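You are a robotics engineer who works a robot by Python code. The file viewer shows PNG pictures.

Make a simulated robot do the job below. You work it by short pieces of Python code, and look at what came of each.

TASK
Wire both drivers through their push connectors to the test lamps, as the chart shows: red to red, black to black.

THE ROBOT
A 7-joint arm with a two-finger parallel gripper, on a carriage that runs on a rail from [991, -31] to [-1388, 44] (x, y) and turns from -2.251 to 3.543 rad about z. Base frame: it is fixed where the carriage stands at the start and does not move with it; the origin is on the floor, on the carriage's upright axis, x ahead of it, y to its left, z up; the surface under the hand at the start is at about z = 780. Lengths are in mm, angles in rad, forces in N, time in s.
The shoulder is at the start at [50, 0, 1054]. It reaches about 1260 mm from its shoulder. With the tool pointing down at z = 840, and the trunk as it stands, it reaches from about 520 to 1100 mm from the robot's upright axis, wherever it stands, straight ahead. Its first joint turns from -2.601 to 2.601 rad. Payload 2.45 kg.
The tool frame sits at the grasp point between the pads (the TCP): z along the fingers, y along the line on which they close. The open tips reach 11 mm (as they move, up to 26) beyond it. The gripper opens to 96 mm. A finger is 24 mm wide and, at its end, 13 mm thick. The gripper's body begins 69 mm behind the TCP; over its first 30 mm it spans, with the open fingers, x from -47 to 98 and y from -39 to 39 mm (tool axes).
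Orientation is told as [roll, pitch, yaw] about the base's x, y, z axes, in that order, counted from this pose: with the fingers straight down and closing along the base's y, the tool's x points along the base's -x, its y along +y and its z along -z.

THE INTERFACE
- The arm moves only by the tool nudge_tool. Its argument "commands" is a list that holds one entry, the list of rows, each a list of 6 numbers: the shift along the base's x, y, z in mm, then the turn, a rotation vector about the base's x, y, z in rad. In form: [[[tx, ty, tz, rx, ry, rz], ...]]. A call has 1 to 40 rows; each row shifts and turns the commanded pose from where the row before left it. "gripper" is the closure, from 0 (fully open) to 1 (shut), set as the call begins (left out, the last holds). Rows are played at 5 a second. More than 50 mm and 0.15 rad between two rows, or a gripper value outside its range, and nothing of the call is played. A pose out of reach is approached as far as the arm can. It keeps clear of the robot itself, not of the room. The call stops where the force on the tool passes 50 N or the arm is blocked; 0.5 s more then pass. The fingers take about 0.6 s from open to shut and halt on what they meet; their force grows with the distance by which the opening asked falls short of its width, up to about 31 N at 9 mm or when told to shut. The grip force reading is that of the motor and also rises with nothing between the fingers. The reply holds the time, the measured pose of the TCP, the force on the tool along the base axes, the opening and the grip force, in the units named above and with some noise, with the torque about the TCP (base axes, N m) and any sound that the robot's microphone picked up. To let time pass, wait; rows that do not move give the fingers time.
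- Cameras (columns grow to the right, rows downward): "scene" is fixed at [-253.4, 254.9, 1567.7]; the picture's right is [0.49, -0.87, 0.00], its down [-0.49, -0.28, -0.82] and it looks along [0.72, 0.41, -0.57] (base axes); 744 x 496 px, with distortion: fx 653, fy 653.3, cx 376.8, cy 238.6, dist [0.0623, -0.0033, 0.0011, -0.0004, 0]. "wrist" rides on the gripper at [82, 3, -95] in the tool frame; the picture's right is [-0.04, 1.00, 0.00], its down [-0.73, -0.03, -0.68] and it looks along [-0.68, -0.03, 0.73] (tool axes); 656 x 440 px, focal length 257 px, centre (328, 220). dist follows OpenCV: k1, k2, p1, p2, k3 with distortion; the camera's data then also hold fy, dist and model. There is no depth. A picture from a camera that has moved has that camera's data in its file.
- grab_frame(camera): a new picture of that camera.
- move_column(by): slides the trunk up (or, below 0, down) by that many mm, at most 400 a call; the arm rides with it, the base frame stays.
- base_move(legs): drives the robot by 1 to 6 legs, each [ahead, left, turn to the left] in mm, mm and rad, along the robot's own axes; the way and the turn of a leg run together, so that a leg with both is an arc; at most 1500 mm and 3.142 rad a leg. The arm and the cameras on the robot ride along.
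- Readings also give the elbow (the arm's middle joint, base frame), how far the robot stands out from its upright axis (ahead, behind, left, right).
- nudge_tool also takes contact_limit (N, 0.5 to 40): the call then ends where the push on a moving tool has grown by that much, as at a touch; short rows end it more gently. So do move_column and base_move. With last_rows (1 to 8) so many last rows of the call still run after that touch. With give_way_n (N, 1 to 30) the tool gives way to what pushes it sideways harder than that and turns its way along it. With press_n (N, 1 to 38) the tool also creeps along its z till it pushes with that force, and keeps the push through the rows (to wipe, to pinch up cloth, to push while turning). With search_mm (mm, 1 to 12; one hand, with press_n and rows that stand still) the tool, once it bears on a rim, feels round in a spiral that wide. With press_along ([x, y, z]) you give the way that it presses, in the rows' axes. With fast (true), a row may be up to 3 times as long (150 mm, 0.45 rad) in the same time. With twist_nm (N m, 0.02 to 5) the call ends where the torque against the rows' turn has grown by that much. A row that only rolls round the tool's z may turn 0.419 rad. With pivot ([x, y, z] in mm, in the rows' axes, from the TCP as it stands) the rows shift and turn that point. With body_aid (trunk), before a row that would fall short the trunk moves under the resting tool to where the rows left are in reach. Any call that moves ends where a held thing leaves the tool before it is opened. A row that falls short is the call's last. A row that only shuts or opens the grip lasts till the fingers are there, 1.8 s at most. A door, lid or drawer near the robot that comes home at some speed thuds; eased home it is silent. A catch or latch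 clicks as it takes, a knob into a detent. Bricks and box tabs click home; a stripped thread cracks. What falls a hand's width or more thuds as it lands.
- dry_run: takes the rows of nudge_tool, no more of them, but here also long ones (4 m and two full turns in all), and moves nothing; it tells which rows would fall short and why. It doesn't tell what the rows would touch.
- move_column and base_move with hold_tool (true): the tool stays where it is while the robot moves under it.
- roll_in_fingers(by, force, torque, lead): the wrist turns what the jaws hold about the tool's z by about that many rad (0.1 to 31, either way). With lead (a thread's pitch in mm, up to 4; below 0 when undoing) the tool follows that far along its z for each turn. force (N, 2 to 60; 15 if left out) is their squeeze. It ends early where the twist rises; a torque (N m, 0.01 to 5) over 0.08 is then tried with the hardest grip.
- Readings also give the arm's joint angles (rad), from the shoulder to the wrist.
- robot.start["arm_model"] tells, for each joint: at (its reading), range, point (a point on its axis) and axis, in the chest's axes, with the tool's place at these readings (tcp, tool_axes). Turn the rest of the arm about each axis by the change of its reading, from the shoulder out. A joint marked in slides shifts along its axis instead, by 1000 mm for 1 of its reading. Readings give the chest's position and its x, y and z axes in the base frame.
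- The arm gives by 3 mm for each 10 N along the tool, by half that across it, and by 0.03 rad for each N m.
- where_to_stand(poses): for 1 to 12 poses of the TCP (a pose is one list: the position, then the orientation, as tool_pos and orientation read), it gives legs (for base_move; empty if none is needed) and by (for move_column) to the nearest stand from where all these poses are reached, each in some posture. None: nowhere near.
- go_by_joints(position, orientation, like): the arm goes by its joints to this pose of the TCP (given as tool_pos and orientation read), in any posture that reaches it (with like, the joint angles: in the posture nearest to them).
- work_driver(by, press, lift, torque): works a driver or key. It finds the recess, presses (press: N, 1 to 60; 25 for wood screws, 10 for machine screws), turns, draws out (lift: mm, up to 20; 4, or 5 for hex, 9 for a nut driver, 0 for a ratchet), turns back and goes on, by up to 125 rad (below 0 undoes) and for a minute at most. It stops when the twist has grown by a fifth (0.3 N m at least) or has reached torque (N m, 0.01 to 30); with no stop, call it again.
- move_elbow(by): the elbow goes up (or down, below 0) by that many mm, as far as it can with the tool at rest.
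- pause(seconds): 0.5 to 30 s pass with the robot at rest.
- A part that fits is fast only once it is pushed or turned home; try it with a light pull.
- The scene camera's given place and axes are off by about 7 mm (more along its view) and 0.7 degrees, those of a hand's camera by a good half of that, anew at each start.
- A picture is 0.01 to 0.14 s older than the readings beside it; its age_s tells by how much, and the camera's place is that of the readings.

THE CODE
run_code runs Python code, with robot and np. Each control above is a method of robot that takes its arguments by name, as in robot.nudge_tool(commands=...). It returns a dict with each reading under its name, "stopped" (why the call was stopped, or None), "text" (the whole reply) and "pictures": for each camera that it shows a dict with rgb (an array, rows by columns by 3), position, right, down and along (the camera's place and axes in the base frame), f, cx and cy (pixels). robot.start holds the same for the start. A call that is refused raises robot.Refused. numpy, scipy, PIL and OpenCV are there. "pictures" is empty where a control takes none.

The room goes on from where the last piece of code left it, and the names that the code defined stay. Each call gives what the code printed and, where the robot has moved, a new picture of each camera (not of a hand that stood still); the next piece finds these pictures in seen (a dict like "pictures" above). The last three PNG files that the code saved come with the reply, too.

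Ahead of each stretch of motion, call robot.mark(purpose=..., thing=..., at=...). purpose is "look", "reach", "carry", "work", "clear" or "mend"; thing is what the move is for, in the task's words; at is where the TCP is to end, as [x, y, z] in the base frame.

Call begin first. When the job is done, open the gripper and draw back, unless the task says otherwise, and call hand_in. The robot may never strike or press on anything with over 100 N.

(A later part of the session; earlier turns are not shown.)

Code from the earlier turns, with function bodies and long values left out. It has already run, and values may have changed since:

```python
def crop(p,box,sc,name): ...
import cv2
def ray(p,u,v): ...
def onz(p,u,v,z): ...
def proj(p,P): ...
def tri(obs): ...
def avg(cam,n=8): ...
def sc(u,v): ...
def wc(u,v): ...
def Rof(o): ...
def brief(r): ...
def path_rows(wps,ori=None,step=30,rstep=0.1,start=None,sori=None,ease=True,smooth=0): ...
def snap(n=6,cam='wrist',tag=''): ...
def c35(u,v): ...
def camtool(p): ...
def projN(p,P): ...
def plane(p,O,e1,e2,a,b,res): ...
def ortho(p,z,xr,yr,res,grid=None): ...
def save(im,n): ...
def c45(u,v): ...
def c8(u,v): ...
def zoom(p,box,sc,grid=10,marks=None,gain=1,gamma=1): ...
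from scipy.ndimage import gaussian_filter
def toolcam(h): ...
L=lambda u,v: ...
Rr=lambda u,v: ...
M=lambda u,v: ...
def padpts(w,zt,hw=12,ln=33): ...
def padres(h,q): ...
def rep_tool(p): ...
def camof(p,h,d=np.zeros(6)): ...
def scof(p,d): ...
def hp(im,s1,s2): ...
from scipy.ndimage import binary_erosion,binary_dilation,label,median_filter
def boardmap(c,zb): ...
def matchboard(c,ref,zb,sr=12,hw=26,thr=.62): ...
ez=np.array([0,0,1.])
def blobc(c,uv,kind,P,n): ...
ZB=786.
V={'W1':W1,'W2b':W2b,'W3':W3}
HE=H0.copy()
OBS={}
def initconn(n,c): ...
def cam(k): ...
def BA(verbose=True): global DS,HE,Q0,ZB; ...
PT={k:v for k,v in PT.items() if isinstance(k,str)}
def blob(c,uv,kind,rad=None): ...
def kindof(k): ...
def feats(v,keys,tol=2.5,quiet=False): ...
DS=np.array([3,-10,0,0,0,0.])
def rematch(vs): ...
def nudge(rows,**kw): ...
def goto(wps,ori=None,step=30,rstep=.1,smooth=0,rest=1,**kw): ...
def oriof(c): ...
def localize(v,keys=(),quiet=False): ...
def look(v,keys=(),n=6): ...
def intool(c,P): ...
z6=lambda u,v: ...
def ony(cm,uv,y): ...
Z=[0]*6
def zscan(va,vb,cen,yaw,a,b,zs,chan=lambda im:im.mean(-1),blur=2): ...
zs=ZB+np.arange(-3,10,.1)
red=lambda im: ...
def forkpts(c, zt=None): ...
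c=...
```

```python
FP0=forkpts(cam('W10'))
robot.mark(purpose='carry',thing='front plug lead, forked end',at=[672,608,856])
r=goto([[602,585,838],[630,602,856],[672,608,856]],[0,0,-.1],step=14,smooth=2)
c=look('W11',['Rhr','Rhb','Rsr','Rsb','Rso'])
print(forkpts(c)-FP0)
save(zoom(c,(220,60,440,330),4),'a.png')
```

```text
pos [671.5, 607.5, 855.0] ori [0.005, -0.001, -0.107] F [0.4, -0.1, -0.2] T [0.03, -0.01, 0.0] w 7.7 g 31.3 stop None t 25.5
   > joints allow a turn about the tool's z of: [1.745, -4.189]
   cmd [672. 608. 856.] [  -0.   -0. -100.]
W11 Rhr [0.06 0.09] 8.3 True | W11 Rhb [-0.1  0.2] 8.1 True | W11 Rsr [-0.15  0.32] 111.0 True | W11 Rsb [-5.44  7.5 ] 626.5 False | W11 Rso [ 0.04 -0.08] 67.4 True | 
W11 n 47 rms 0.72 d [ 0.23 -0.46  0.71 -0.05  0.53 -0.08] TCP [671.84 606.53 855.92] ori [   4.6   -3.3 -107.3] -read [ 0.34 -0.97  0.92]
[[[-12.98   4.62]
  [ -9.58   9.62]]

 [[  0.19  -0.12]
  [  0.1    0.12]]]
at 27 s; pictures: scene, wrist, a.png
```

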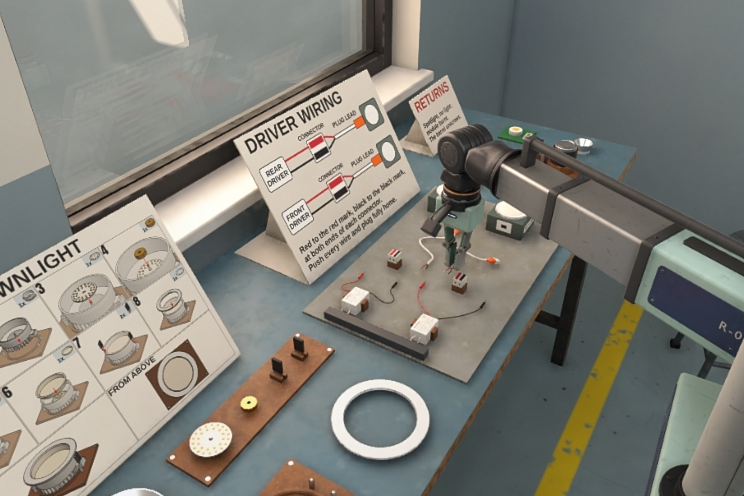

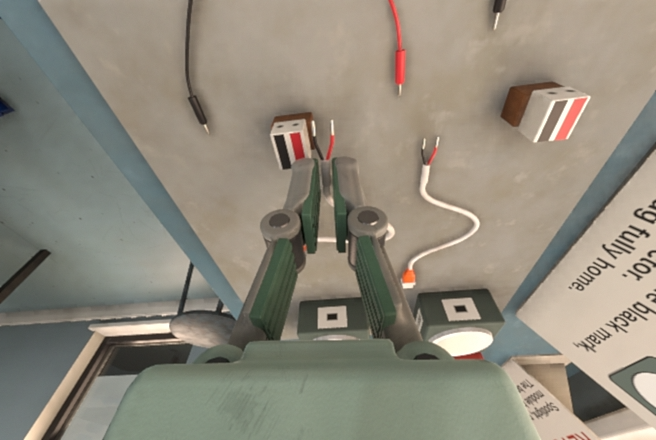

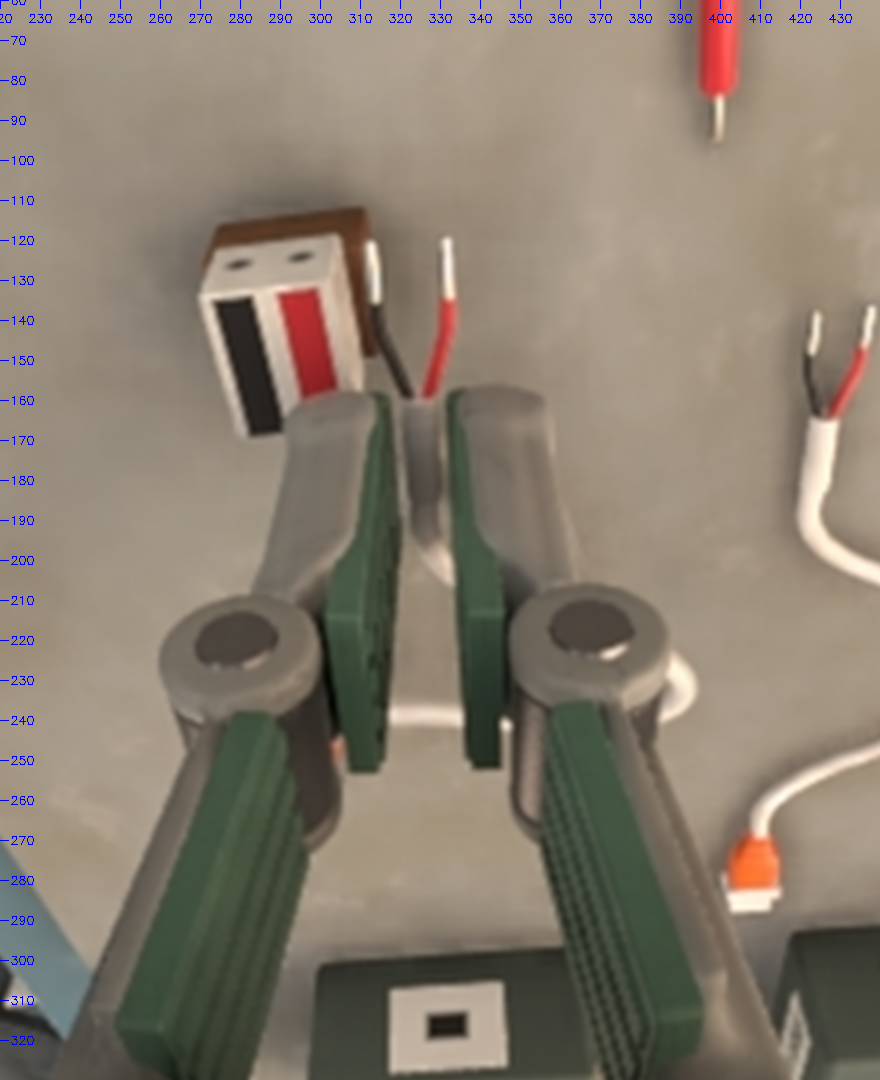

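```python
feats('W11',['Fhr','Fhb'])
YAW=-0.030
ex=np.array([np.cos(YAW),np.sin(YAW),0]);ey=np.array([-np.sin(YAW),np.cos(YAW),0])
robot.mark(purpose='carry',thing='front plug lead, forked end',at=[709,587.4,834.4])
r=goto([[700,596,856],[713,587.6,848],[711,587.4,836],[709,587.4,834.4]],[0,0,YAW],step=10,smooth=2,rest=2)
c=look('W12',['Fsr','Fsb','Rsr','Rso','Fso'])
save(zoom(c,(280,70,370,180),9),'a.png')
S=avg('scene',6);save(zoom(S,(400,200,540,320),7),'b.png')
```

```text
W11 Fhr [-0.02 -0.17] 6.8 True | W11 Fhb [-0.03 -0.01] 6.8 True | 
pos [708.7, 587.1, 834.1] ori [0.01, -0.007, -0.033] F [0.6, 0.0, -0.2] T [0.0, -0.04, -0.01] w 7.7 g 30.5 stop None t 29.2
   > mean force: [-0.36, 0.28, -0.32]
   > joints allow a turn about the tool's z of: [1.745, -4.014]
   cmd [709.  587.4 834.4] [  0.   0. -30.]
W12 Fsr [-0.13  1.04] 107.7 True | W12 Fsb [-0.01  0.12] 99.2 True | W12 Rso [0.35 0.08] 69.4 True | W12 Fso [ 0.1  -0.03] 70.4 True | 
W12 n 41 rms 0.89 d [-0.33  0.66  0.1   0.55  0.15 -0.08] TCP [709.44 587.09 834.27] ori [  9.8  -8.2 -33. ] -read [ 0.74 -0.01  0.17]
at 29 s; pictures: scene, wrist, a.png, b.png
```

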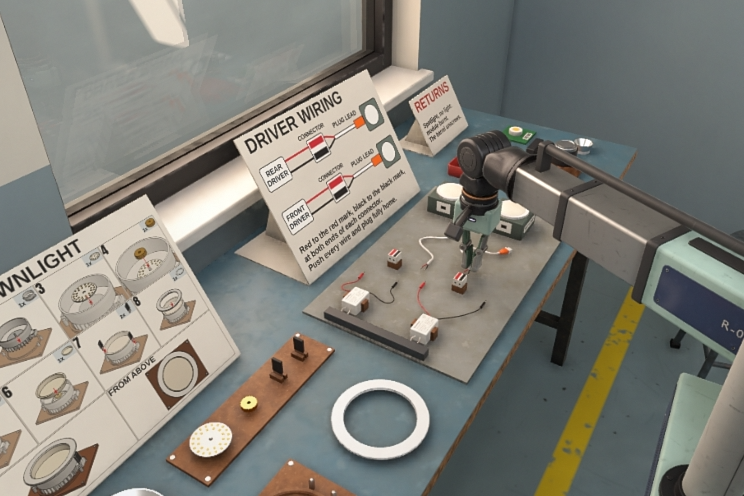

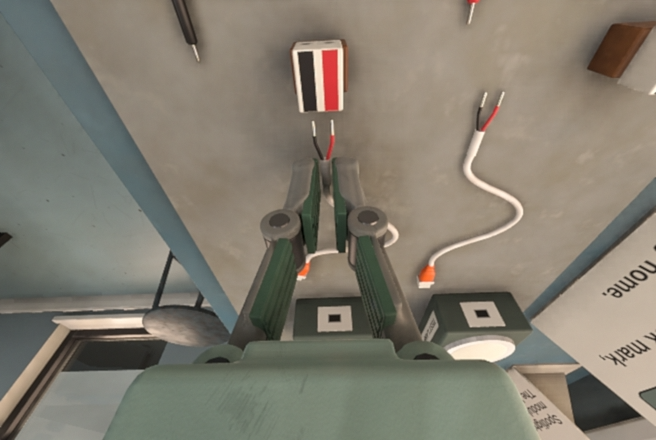

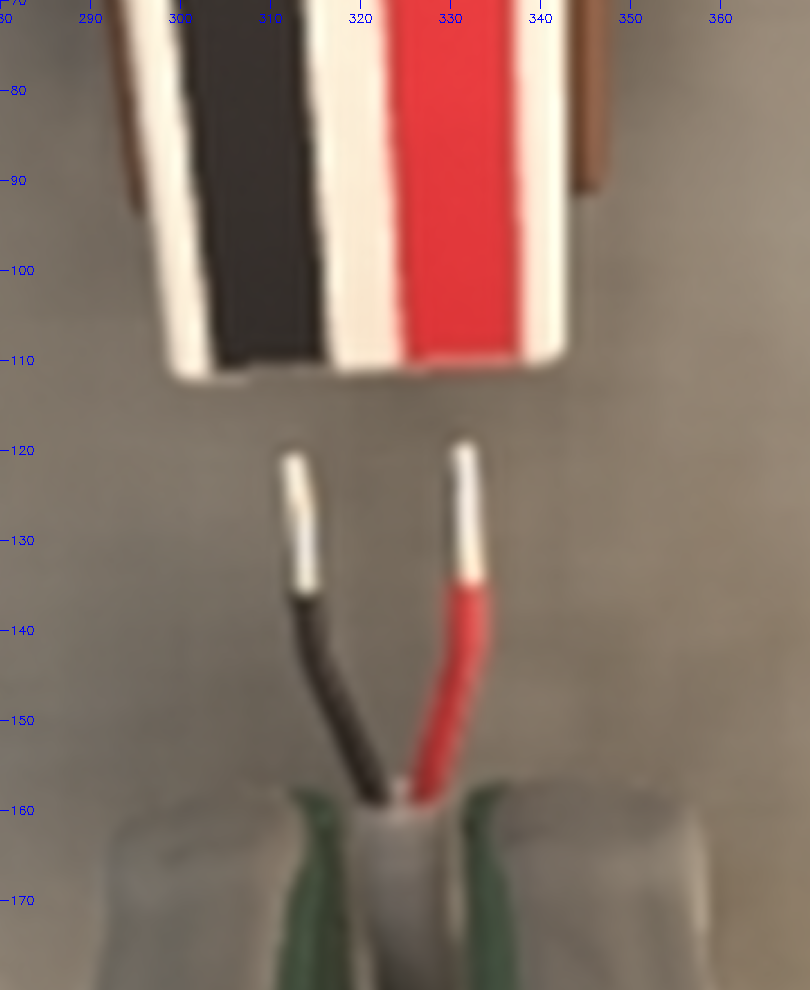

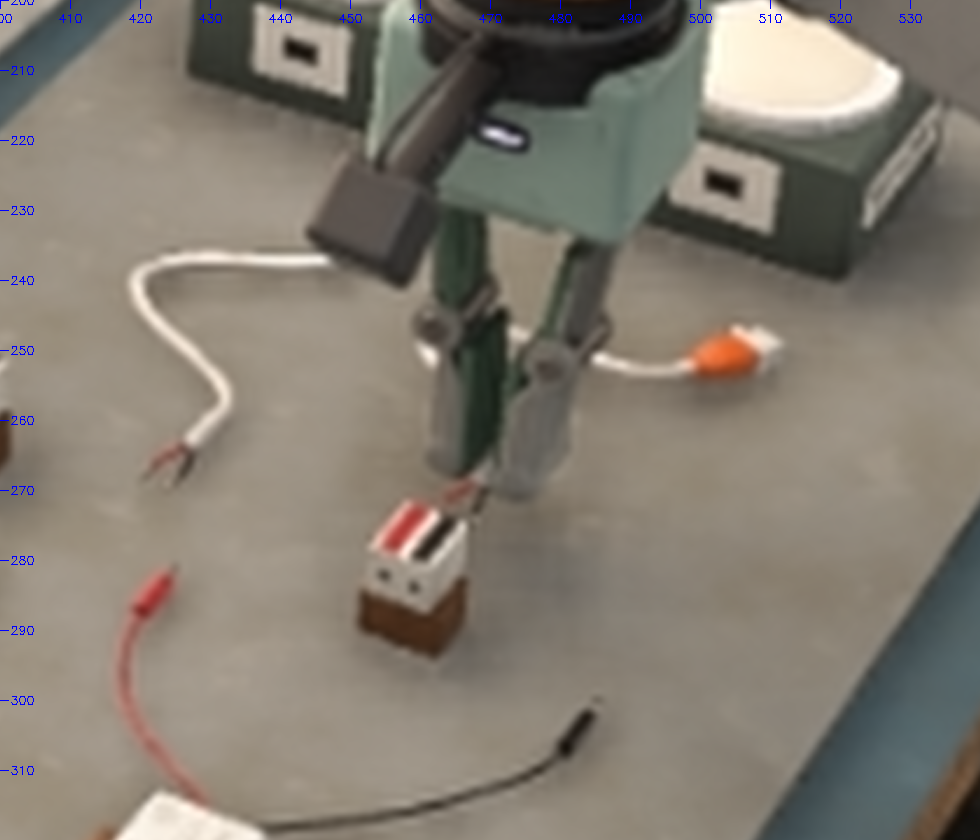

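```python
_blob=blob
def blob(c,uv,kind,rad=None):
    R=int(min(42,uv[0]-1,uv[1]-1,c['rgb'].shape[1]-uv[0]-2,c['rgb'].shape[0]-uv[1]-2)) if kind in('red','black') else 22
    return _blob(c,uv,kind,R) if R>15 else None
feats('W12',['Fsr','Fsb','Fhr','Fhb'])
for v in('W7','W8','W9'): OBS.pop(v)
BA()
c=cam('W12');fp=forkpts(c);print(fp-FP0)
tcam=toolcam(HE);c10=cam('W10')
tips=np.array([intool(c10,onz(c10,*uv,ZB+2.5)) for uv in FP0[:,0]]);print(tips)
CF=(PT['Fsr']+PT['Fsb'])/2
B=np.stack([ex,ey,ez])
print('tips rel',[B@(c['t']+c['R']@t-CF) for t in tips],'holes rel',[B@(PT[k]-CF) for k in('Fhb','Fhr')])
def pl(c,O,e1,e2,a,b,res,grid=5):
    im=np.clip(plane(c,O,e1,-np.array(e2),a,(-b[1],-b[0]),res),0,255).astype(np.uint8).copy()
    for x in np.arange(np.ceil(a[0]/grid)*grid,a[1],grid):
        u=int(round((x-a[0])/res));cv2.putText(im,'%g'%x,(u-8,12),0,.4,(0,0,255),1)
        for y in np.arange(np.ceil(b[0]/grid)*grid,b[1],grid):
            v=int(round((b[1]-y)/res));cv2.drawMarker(im,(u,v),(0,160,255),cv2.MARKER_CROSS,7,1);cv2.putText(im,'%g'%y,(0,v+4),0,.4,(0,0,255),1)
    return im
save(np.vstack([pl(c,CF,ex,ey,(-16,40),(-12,12),.05),pl(c,CF-8.4*ez,ex,ey,(-16,40),(-12,12),.05)]),'a.png')
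save(np.hstack([pl(cam(v),CF-11.3*ex,-ey,ez,(-13,13),(-35,4),.06) for v in('W3','W11','W2b')]),'b.png')
```

```text
W12 Fsr [-0.08  0.37] 110.2 True | W12 Fsb [-0.03 -0.67] 102.0 False | W12 Fhr [-0.14 -0.67] 7.7 True | W12 Fhb [-0.28 -0.08] 9.7 True | 
HE [-5.48  1.41  2.63 -1.22 -0.1   5.42] sd [0.51 0.26 0.43 0.74 0.78 2.46] 
DS [ 7.48 -0.13 -1.01 -7.64  4.64  0.39] ZB 785.54 0.38 Q [ 9.92 25.35 11.94 43.19  2.15]
W1 89 rms 0.43 [ 0.56 -1.22  1.13  0.45 -0.07 -1.93] t-toolpos [-0.96 -0.07  1.2 ]
W2b 158 rms 0.39 [-0.07  0.71 -0.13  1.36  0.91 -1.15] t-toolpos [ 0.77 -1.04  0.77]
W3 88 rms 0.58 [-0.    0.03 -0.19 -0.39 -0.9  -0.92] t-toolpos [-0.51 -0.01 -0.62]
S0 84 rms 0.37
W4 74 rms 0.54 [-0.92  0.19 -0.09 -1.05 -0.74  2.27] t-toolpos [-1.29 -0.67 -0.69]
W5 66 rms 0.39 [ 0.28 -1.05  0.12  0.85  1.23 -0.54] t-toolpos [-0.82  0.26 -0.15]
W6 68 rms 0.39 [-0.15  0.48 -1.01 -1.47  0.83  0.16] t-toolpos [-0.83  0.32 -0.17]
W10 72 rms 0.49 [ 0.95 -0.4   1.01  0.43 -2.58  1.12] t-toolpos [ 0.59 -1.08  0.26]
W11 54 rms 0.56 [ 0.19 -0.53  0.46  0.08  0.63 -0.24] t-toolpos [ 0.3  -1.04  0.68]
W12 47 rms 0.58 [-0.32  0.58 -0.19  0.17  0.41 -0.45] t-toolpos [ 0.76 -0.08 -0.12]
Fsr [660.89 593.1  817.76]; Rso [875.29 722.29 809.57]; Rsr [665.41 733.19 817.97]; Fsb [660.78 584.34 817.79]; Fhr [649.41 593.34 809.45]; Fhb [649.13 584.72 809.51]; Rsb [665.53 724.75 817.44]; Rhr [653.96 733.65 809.6 ]; Rhb [653.58 724.96 809.66]; Fso [870.54 582.02 809.53]; 
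[[[-12.78 -21.  ]
  [-12.98 -23.25]]

 [[-11.53 -19.88]
  [-11.77 -23.38]]]
[[30.97 -4.33 24.61]
 [31.09  4.25 24.6 ]]
tips rel [array([17.87, -4.24, -8.68]), array([17.78,  4.34, -8.6 ])] holes rel [array([-11.58,  -4.34,  -8.26]), array([-11.55,   4.28,  -8.33])]
at 29 s; pictures: a.png, b.png
```

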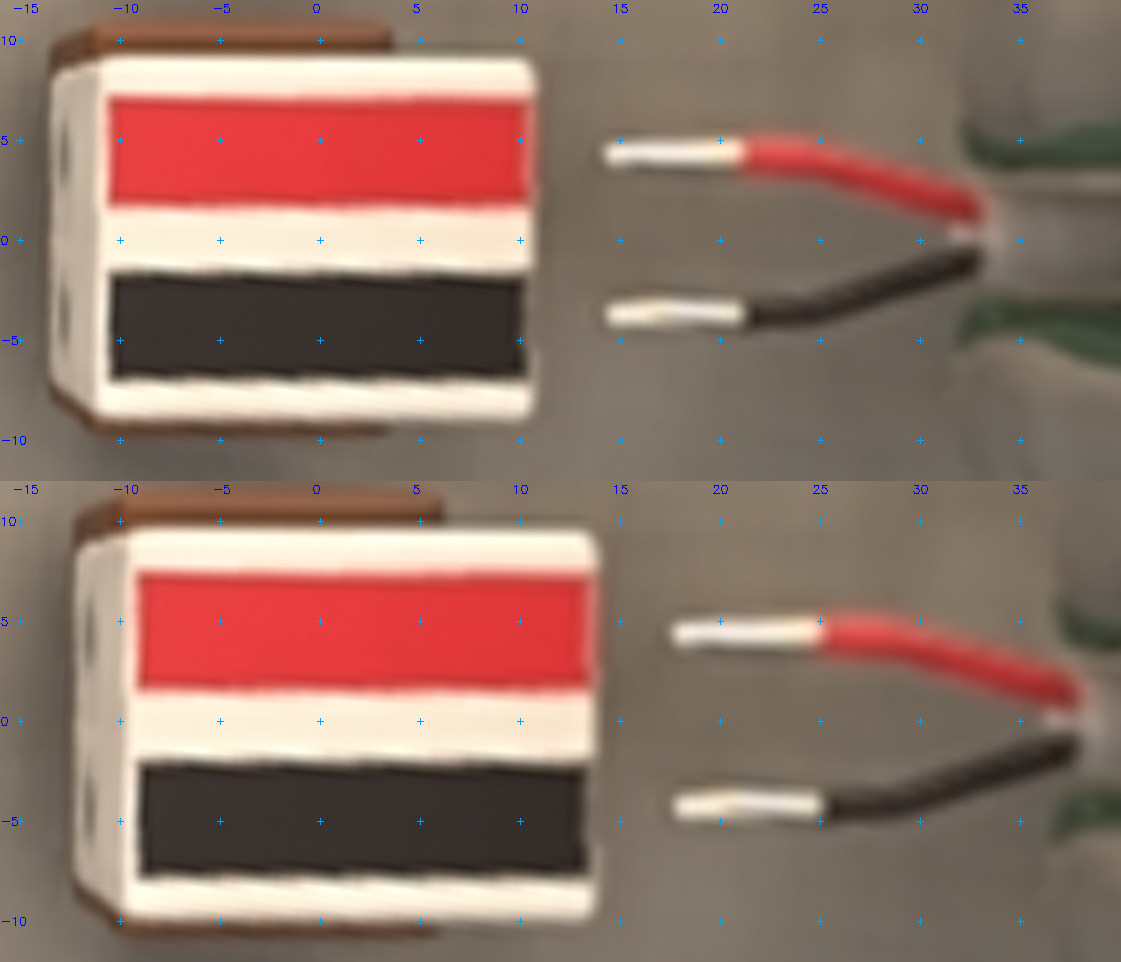

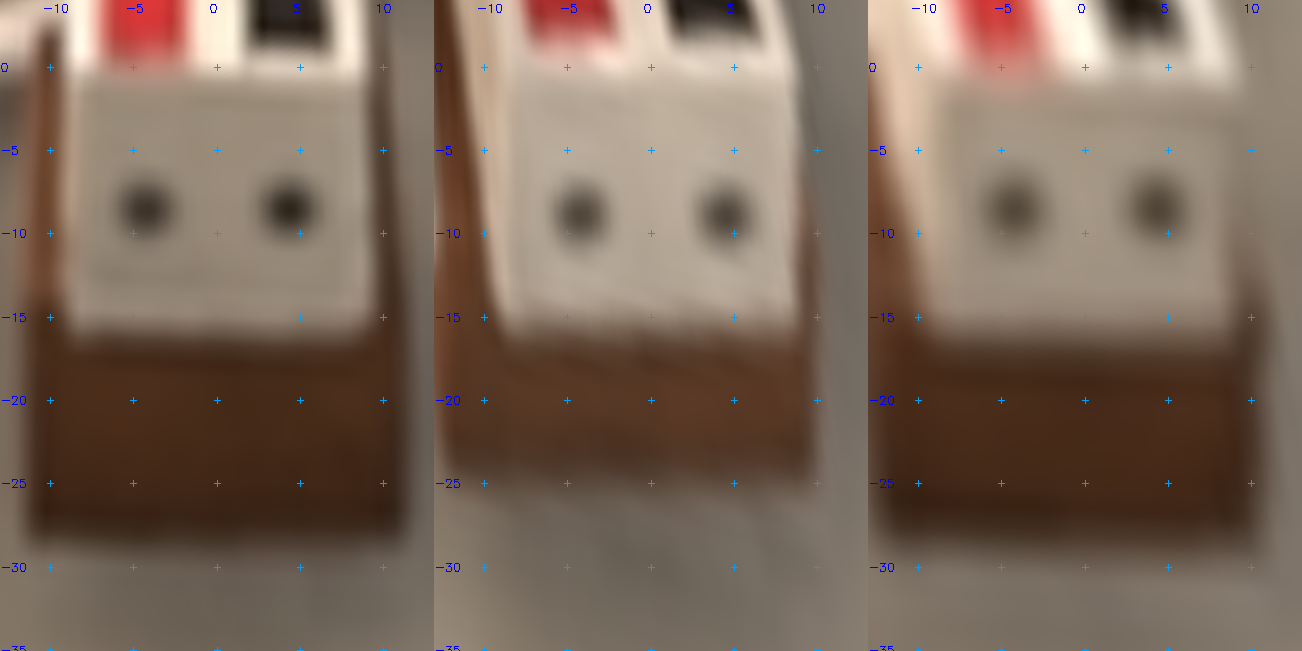

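```python
def row(v,rv=(0,0,0)): return list(v)+list(rv)
robot.mark(purpose='work',thing='front plug lead, forked end',at=[693,587.8,834.6])
rows=[row(-2*ex+.3*ez),row(-2*ex)]+[row(-1*ex)]*16
r=nudge(rows,contact_limit=9)
c=look('W13',['Fsr','Fsb','Fhr','Fhb','Rso','Fso'])
print('tips rel',[B@(c['t']+c['R']@t-CF) for t in tips])
save(pl(c,CF-8.4*ez,ex,ey,(-16,40),(-12,12),.05),'a.png')
```

```text
pos [699.2, 588.3, 833.2] ori [0.002, -0.01, -0.033] F [2.0, -0.7, -0.4] T [-0.09, -0.05, 0.03] w 7.7 g 31.3 stop stopped in row 12: the force on the tool changed by as much as was asked; the commanded pose now lies on the row's line, as far along as the tool got t 32.2
   > joints allow a turn about the tool's z of: [1.745, -4.014]
   > stopped in row 12: the force on the tool changed by as much as was asked; the commanded pose now lies on the row's line, as far along as the tool got
   cmd [699.2 588.3 833.2] [  2. -10. -33.]
W13 Fsr [-0.12  0.06] 110.4 True | W13 Fsb [-0.   0.1] 102.3 False | W13 Fhr [0.04 0.05] 7.1 True | W13 Fhb [0.13 0.04] 7.0 True | W13 Rso [-0.05 -0.13] 72.3 True | W13 Fso [-0.04 -0.1 ] 68.9 True | 
W13 n 52 rms 0.94 d [ 0.42 -0.29 -0.26 -0.86 -1.62 -2.03] TCP [699.34 587.73 833.67] ori [  4.  -10.6 -33.8] -read [ 0.14 -0.57  0.47]
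tips rel [array([ 7.8 , -3.95, -9.05]), array([ 7.71,  4.63, -9.01])]
at 32 s; pictures: scene, wrist, a.png
```

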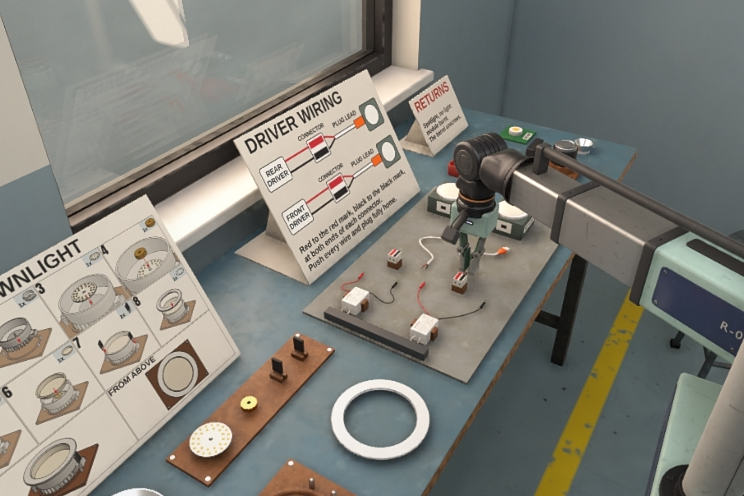

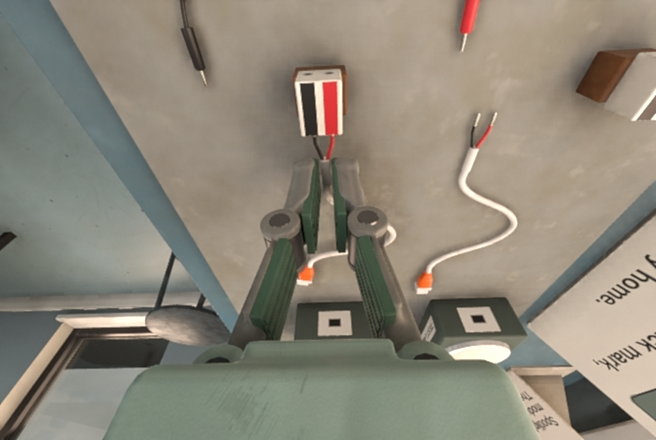

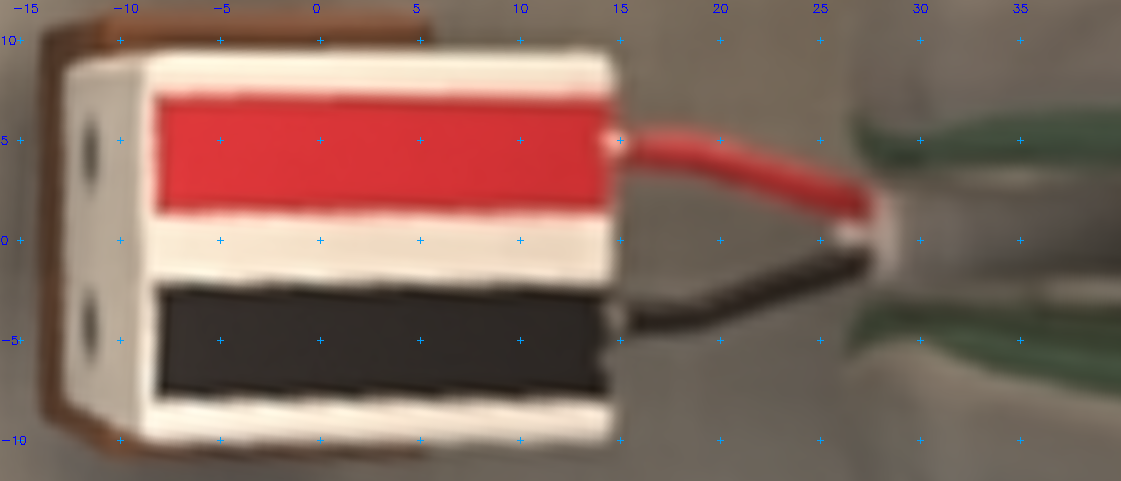

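```python
r=nudge([row(-.7*ex)]*16,contact_limit=18)
c=look('W14',['Fsr','Fsb','Fhr','Fhb','Rso','Fso'])
print('tips rel',[B@(c['t']+c['R']@t-CF) for t in tips])
save(pl(c,CF-8.4*ez,ex,ey,(-16,40),(-12,12),.05),'a.png')
save(np.hstack([zoom(cam(v),(295,110,355,200),7) for v in('W12','W13','W14')]),'b.png')
```

```text
pos [694.9, 587.5, 834.6] ori [0.009, -0.016, -0.037] F [16.2, 0.4, 0.0] T [-0.01, -0.39, -0.04] w 7.7 g 30.7 stop None t 35.5
   > joints allow a turn about the tool's z of: [1.745, -4.014]
   > heard: snap
   cmd [688.01 588.64 833.2 ] [  2. -10. -33.]
W14 Fsr [-0.14  0.14] 110.9 True | W14 Fsb [1.16 4.32] 116.8 False | W14 Fhr [0.05 0.01] 6.7 True | W14 Fhb [ 0.09 -0.04] 6.9 True | W14 Rso [ 0.11 -0.09] 69.9 True | W14 Fso [ 0.02 -0.08] 66.7 True | 
W14 n 51 rms 0.94 d [-0.21  0.57  0.69  0.05  0.08 -0.17] TCP [695.26 587.68 833.9 ] ori [  8.9 -14.7 -36.3] -read [ 0.36  0.18 -0.7 ]
tips rel [array([ 3.81, -3.93, -8.97]), array([ 3.74,  4.65, -8.89])]
at 36 s; pictures: scene, wrist, a.png, b.png
```

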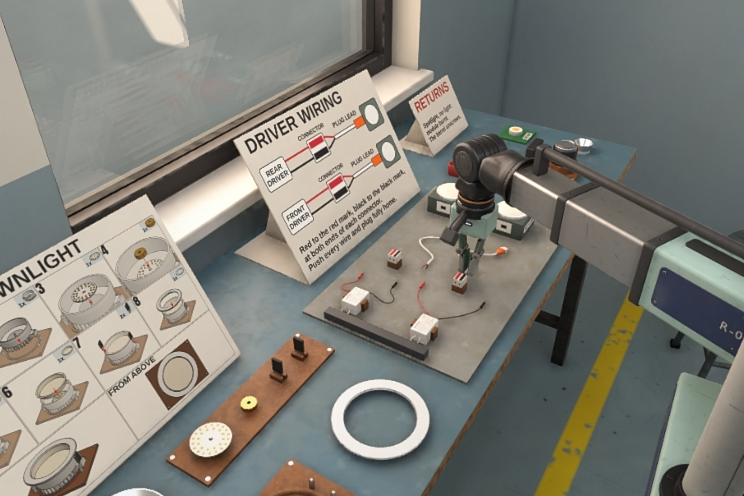

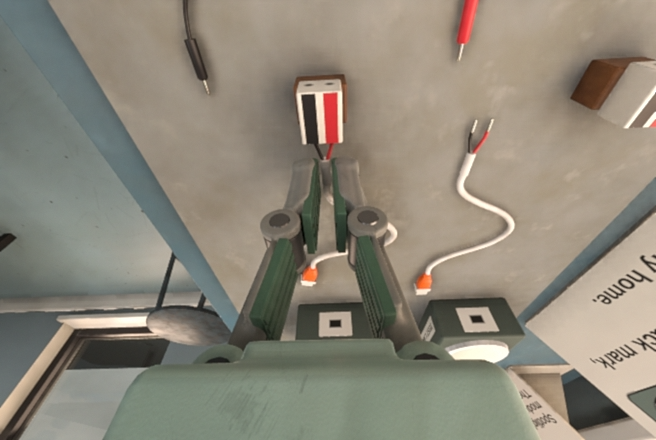

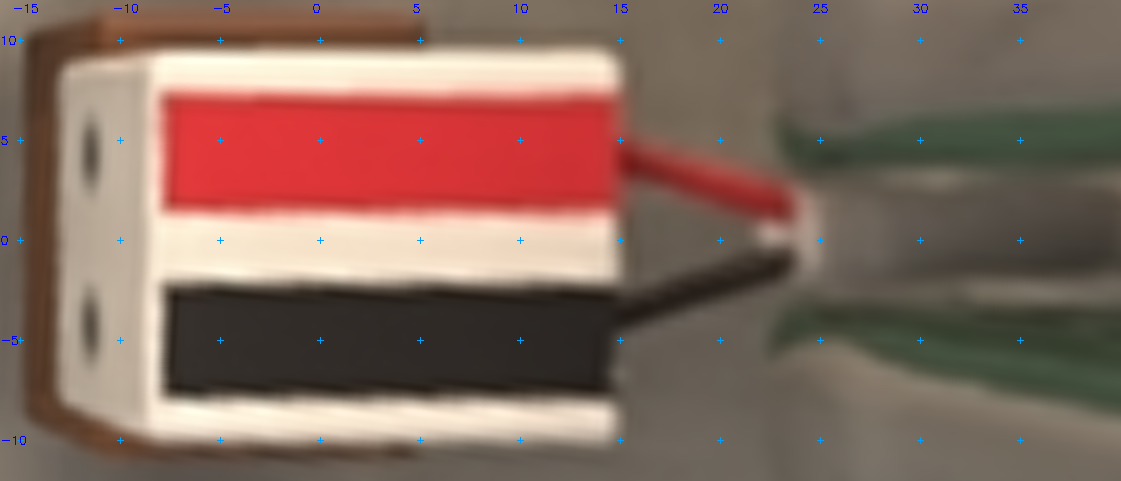

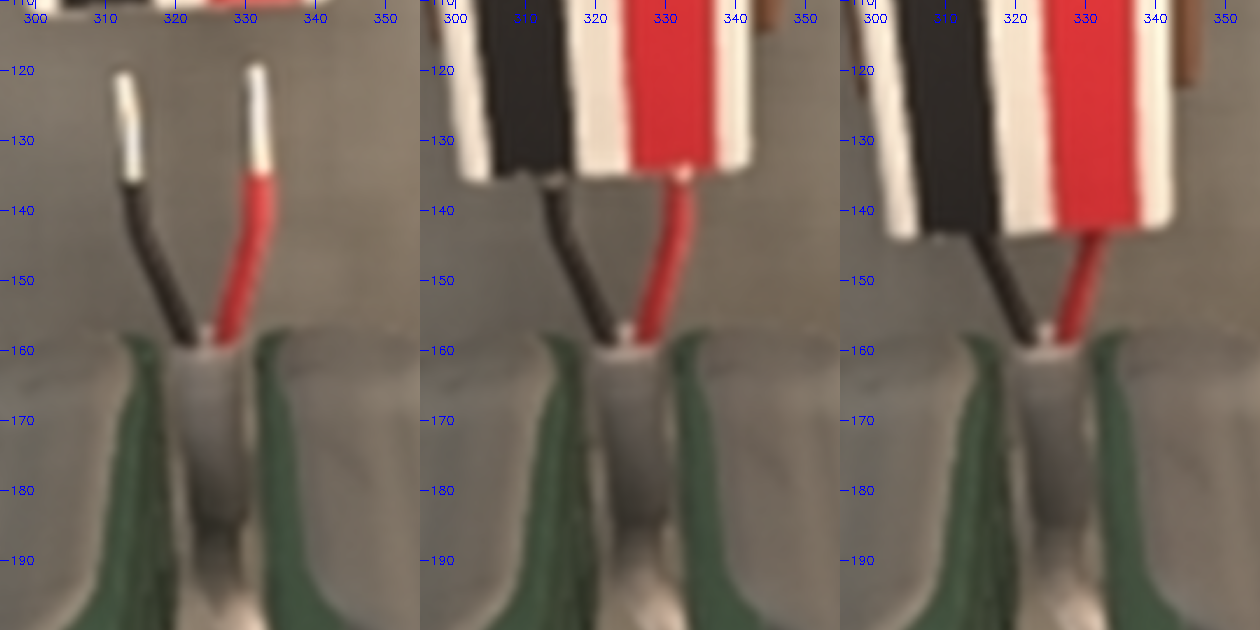

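```python
r=nudge([row(3*ex+.4*ez-.4*ey),row(3*ex+.4*ez-.4*ey),row(2*ex),row(1.5*ex)]+[Z]*3)
c=look('W15',['Fsr','Fhr','Fhb','Rso','Fso'])
print('tips rel',[B@(c['t']+c['R']@t-CF) for t in tips])
save(np.hstack([zoom(cam(v),(295,110,355,200),7) for v in('W14','W15')]),'b.png')
```

```text
pos [696.9, 588.0, 834.1] ori [0.01, 0.005, -0.035] F [-4.8, 2.9, -2.3] T [0.04, 0.06, -0.07] w 7.7 g 30.6 stop None t 37.0
   > mean force: [-3.12, 2.21, -2.4]
   > joints allow a turn about the tool's z of: [1.745, -4.014]
   cmd [697.48 587.55 834.  ] [  2. -10. -33.]
W15 Fsr [-0.21  2.14] 117.6 False | W15 Fhr [ 0.02 -0.01] 7.1 True | W15 Fhb [ 0.1  -0.02] 7.0 True | W15 Rso [ 0.05 -0.  ] 71.0 True | W15 Fso [0.02 0.  ] 68.0 True | 
W15 n 44 rms 0.76 d [-0.25 -0.18 -0.72 -1.97  1.08 -0.24] TCP [695.91 587.3  834.07] ori [ 10.3   4.4 -35.3] -read [-0.99 -0.7  -0.03]
tips rel [array([ 4.  , -4.27, -8.21]), array([ 3.93,  4.31, -8.12])]
at 37 s; pictures: scene, wrist, b.png
```

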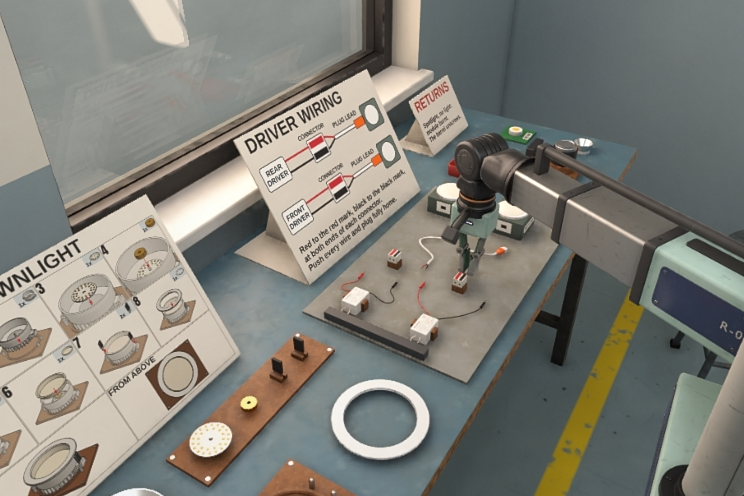

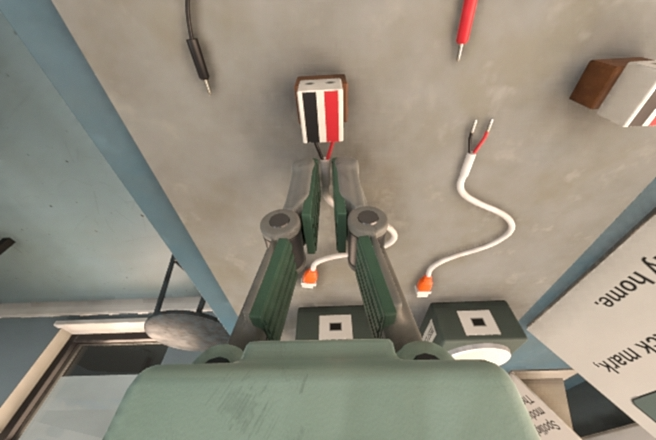

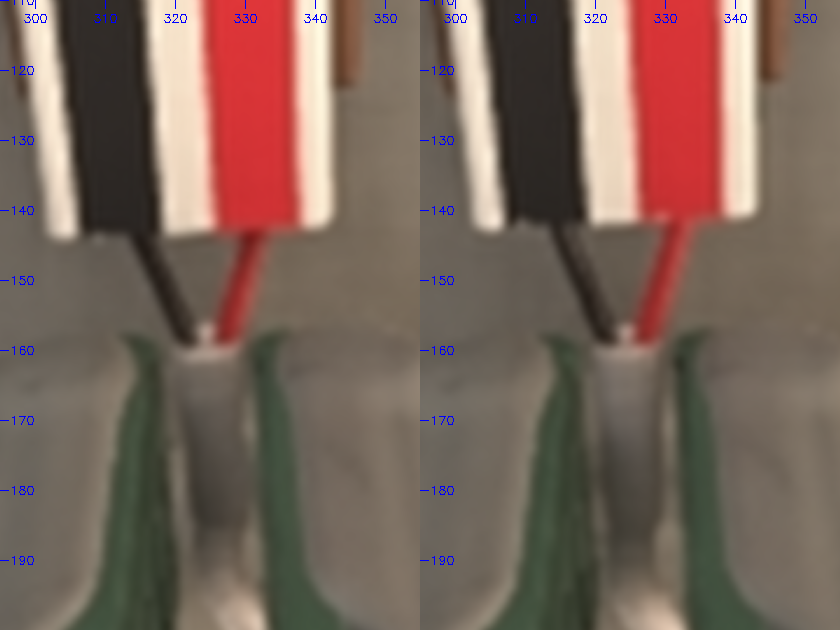

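```python
S=scof(avg('scene',6),DS)
save(np.vstack([ortho(cam('W15'),ZB+5,(700,880),(520,620),.18,10),ortho(S,ZB+5,(700,880),(520,620),.18,10)]),'a.png')
save(np.hstack([zoom(cam('W15'),(290,255,330,300),12),zoom(cam('W15'),(405,260,445,305),12)]),'b.png')
save(np.hstack([pl(cam(v),PT[k],-ey,ez,(-20,20),(-26,20),.1) for v,k in(('W15','Fso'),('W15','Rso'),('S0','Fso'))]),'c.png')
```

```text
at 37 s; pictures: a.png, b.png, c.png
```

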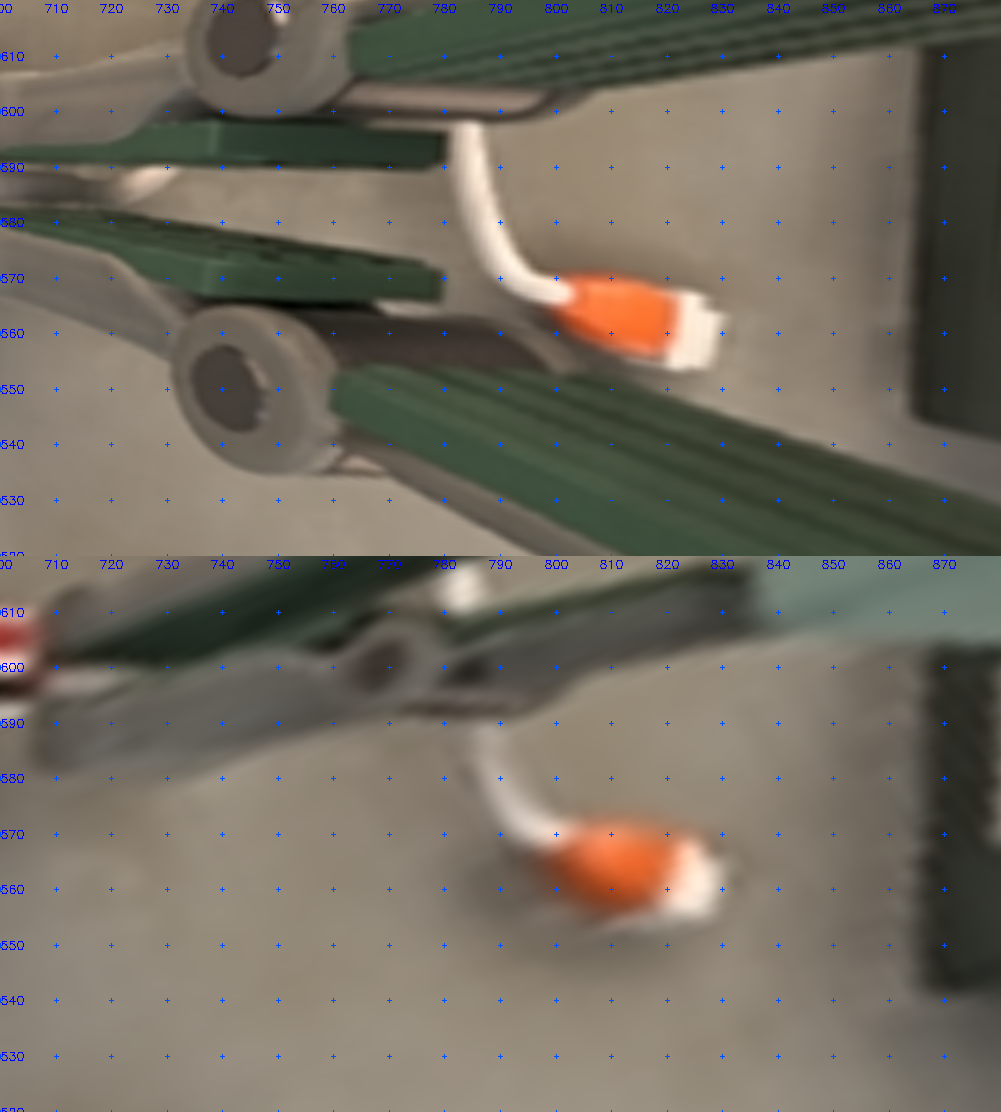

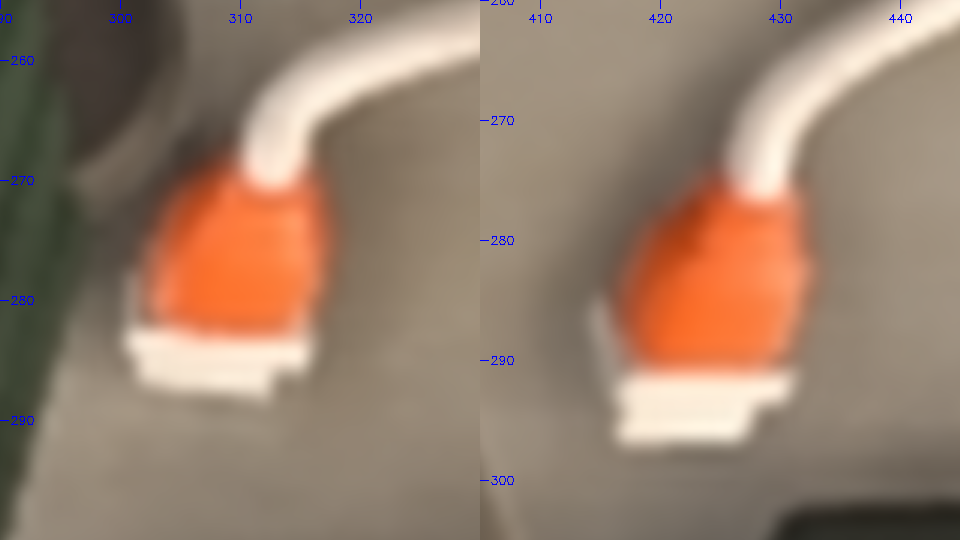

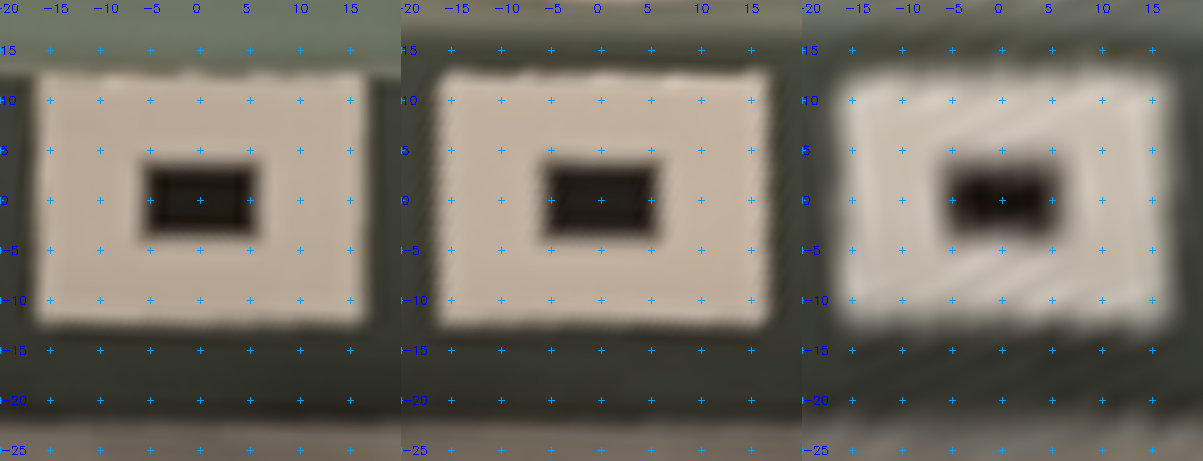

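```python
robot.mark(purpose='clear',thing='front plug lead, forked end',at=[697,588,845])
r=nudge([row(-1*ex+.4*ey-.4*ez),Z],gripper=.70)
robot.mark(purpose='reach',thing='front plug',at=[785,568,852])
r=goto([[698,588,854],[740,580,860],[785,568,852]],[0,0,-.17],step=20,smooth=2,rest=2)
c=look('W16',['Rso','Fso'])
save(zoom(c,(270,120,390,250),8),'a.png')
```

```text
pos [699.0, 587.1, 835.9] ori [0.008, -0.007, -0.035] F [-0.1, -0.1, 0.6] T [0.0, -0.04, 0.0] w 28.4 g 0.0 stop None t 37.8
   > joints allow a turn about the tool's z of: [1.745, -4.014]
   cmd [696.49 587.98 833.6 ] [  2. -10. -33.]
pos [785.8, 567.0, 854.5] ori [0.003, 0.006, -0.171] F [-0.6, -0.4, -0.4] T [-0.01, 0.01, 0.02] w 28.4 g 0.1 stop None t 39.8
   > mean force: [0.27, -0.24, 0.2]
   > joints allow a turn about the tool's z of: [1.745, -4.014]
   cmd [785. 568. 852.] [  -0.   -0. -170.]
W16 Rso [ 0.01 -0.  ] 71.0 True | W16 Fso [ 1.07 -4.13] 1286.8 False | 
W16 n 24 rms 1.12 d [-0.37  0.12  1.5  -0.21  0.94 -0.21] TCP [784.32 566.81 854.58] ori [   4.5    4.6 -172.8] -read [-1.48 -0.19  0.08]
at 40 s; pictures: scene, wrist, a.png
```

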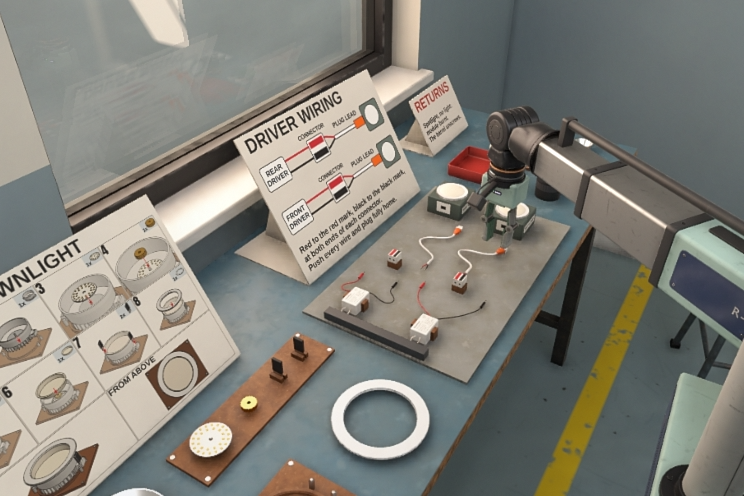

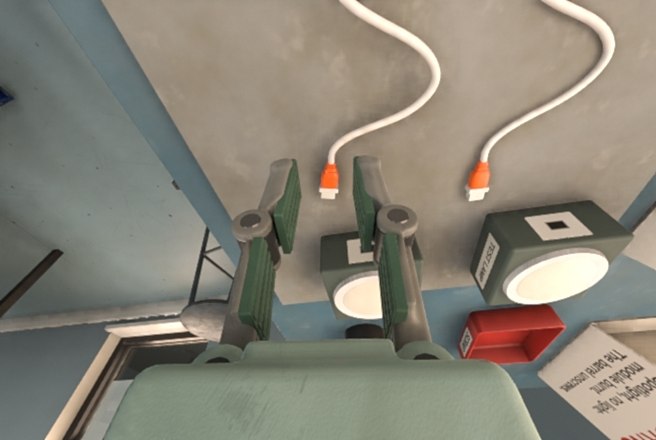

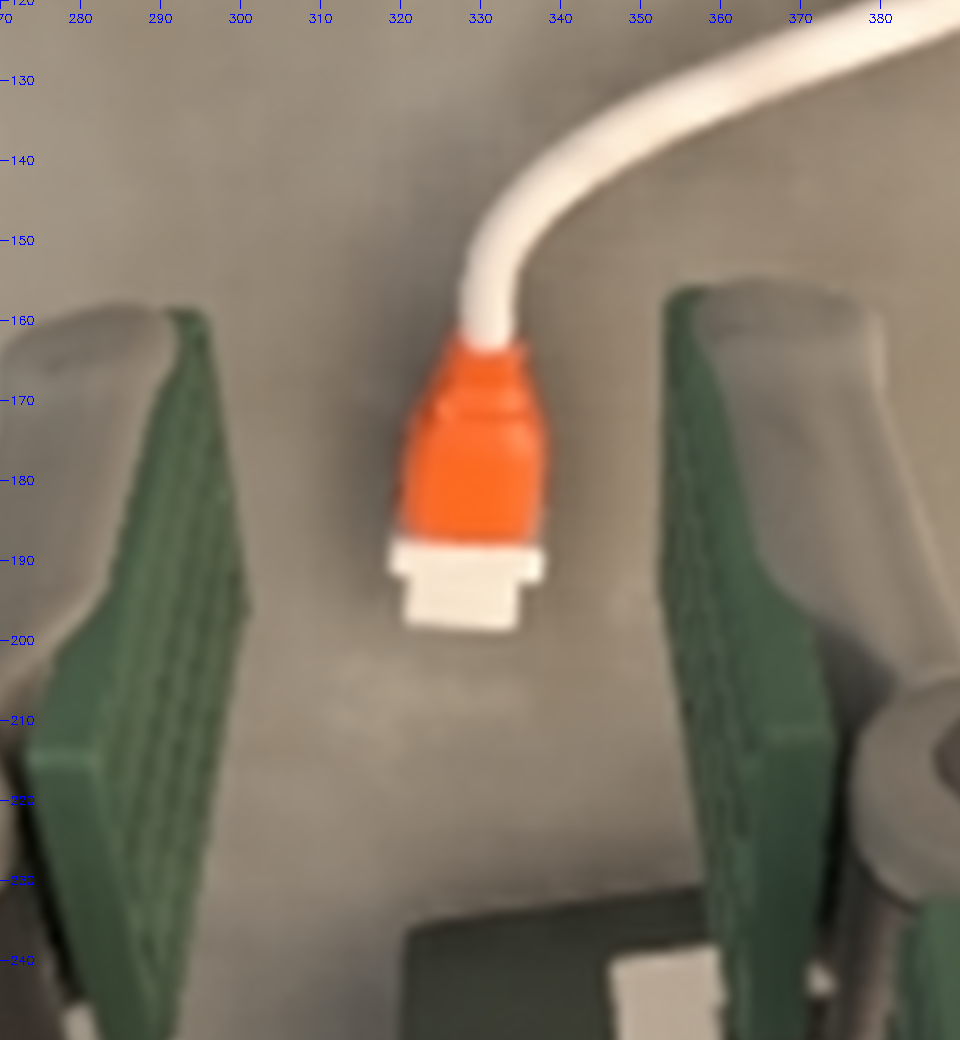

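```python
BA()
V['S16']=avg('scene',6)
PR=np.array([840,670,ZB+5])
BOX={}
def tile(vs,P,half=20,sc=10,**kw):
    ims=[]
    for v in vs:
        u,w=np.round(projN(cam(v),P)).astype(int);BOX[v]=(u-half,w-half);ims.append(zoom(cam(v),(u-half,w-half,u+half,w+half),sc,**kw))
    print({v:BOX[v] for v in vs});return np.hstack(ims)
save(np.vstack([tile(['W16','W12'],PR,24,12,gamma=1.6),tile(['W11','W5'],PR,24,12,gamma=1.6)]),'a.png')
save(tile(['W16','S16'],np.array([812,563,ZB+5]),24,12,gamma=1.6),'b.png')
```

```text
HE [-5.55  1.49  2.43 -1.02  1.05  6.08] sd [0.5  0.22 0.38 0.64 0.66 1.94] 
DS [ 7.68 -0.81  0.02 -6.97  5.63  0.33] ZB 785.47 0.35 Q [ 9.87 25.32 11.94 43.26  2.17]
W1 89 rms 0.45 [ 0.75 -0.87  1.56  0.64  0.01 -2.12] t-toolpos [-0.77  0.28  1.63]
W2b 160 rms 0.4 [ 0.02  0.82 -0.03  1.52  0.91 -1.16] t-toolpos [ 0.86 -0.94  0.86]
W3 88 rms 0.62 [ 0.04  0.03 -0.2  -0.1  -0.93 -0.71] t-toolpos [-0.47 -0.02 -0.63]
S0 84 rms 0.38
W4 74 rms 0.57 [-0.93  0.18 -0.15 -0.92 -0.94  2.47] t-toolpos [-1.3  -0.68 -0.76]
W5 66 rms 0.46 [ 0.26 -1.06  0.05  0.95  0.97 -0.36] t-toolpos [-0.84  0.26 -0.22]
W6 68 rms 0.46 [-0.17  0.48 -1.08 -1.35  0.57  0.35] t-toolpos [-0.85  0.31 -0.24]
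W10 72 rms 0.53 [ 0.93 -0.41  0.95  0.51 -2.83  1.31] t-toolpos [ 0.58 -1.08  0.2 ]
W11 54 rms 0.62 [ 0.28 -0.54  0.34  0.26  0.71 -0.04] t-toolpos [ 0.39 -1.05  0.56]
W12 47 rms 0.72 [-0.23  0.54 -0.36  0.6   0.66 -0.04] t-toolpos [ 0.84 -0.13 -0.29]
W13 53 rms 0.63 [ 0.48 -0.33 -0.4  -0.43 -1.29 -1.71] t-toolpos [ 0.2  -0.61  0.33]
W14 53 rms 0.66 [-0.16  0.52  0.55  0.4  -0.    0.07] t-toolpos [ 0.4   0.13 -0.84]
W15 45 rms 0.5 [-0.17 -0.22 -0.89 -1.47  1.14  0.12] t-toolpos [-0.91 -0.74 -0.2 ]
W16 24 rms 0.67 [-0.39  0.02  1.2   0.06  0.62  0.09] t-toolpos [-1.5  -0.29 -0.22]
Fsr [660.96 593.04 817.69]; Rso [875.31 722.22 809.31]; Rsr [665.51 733.24 817.93]; Fsb [660.87 584.3  817.68]; Fhr [649.45 593.33 809.39]; Fhb [649.15 584.72 809.46]; Rsb [665.56 724.78 817.44]; Rhr [654.04 733.7  809.57]; Rhb [653.66 725.   809.63]; Fso [870.58 581.93 809.2 ]; 
{'W16': (np.int64(455), np.int64(161)), 'W12': (np.int64(403), np.int64(254))}
{'W11': (np.int64(385), np.int64(256)), 'W5': (np.int64(443), np.int64(318))}
{'W16': (np.int64(305), np.int64(156)), 'S16': (np.int64(477), np.int64(227))}
at 40 s; pictures: a.png, b.png
```

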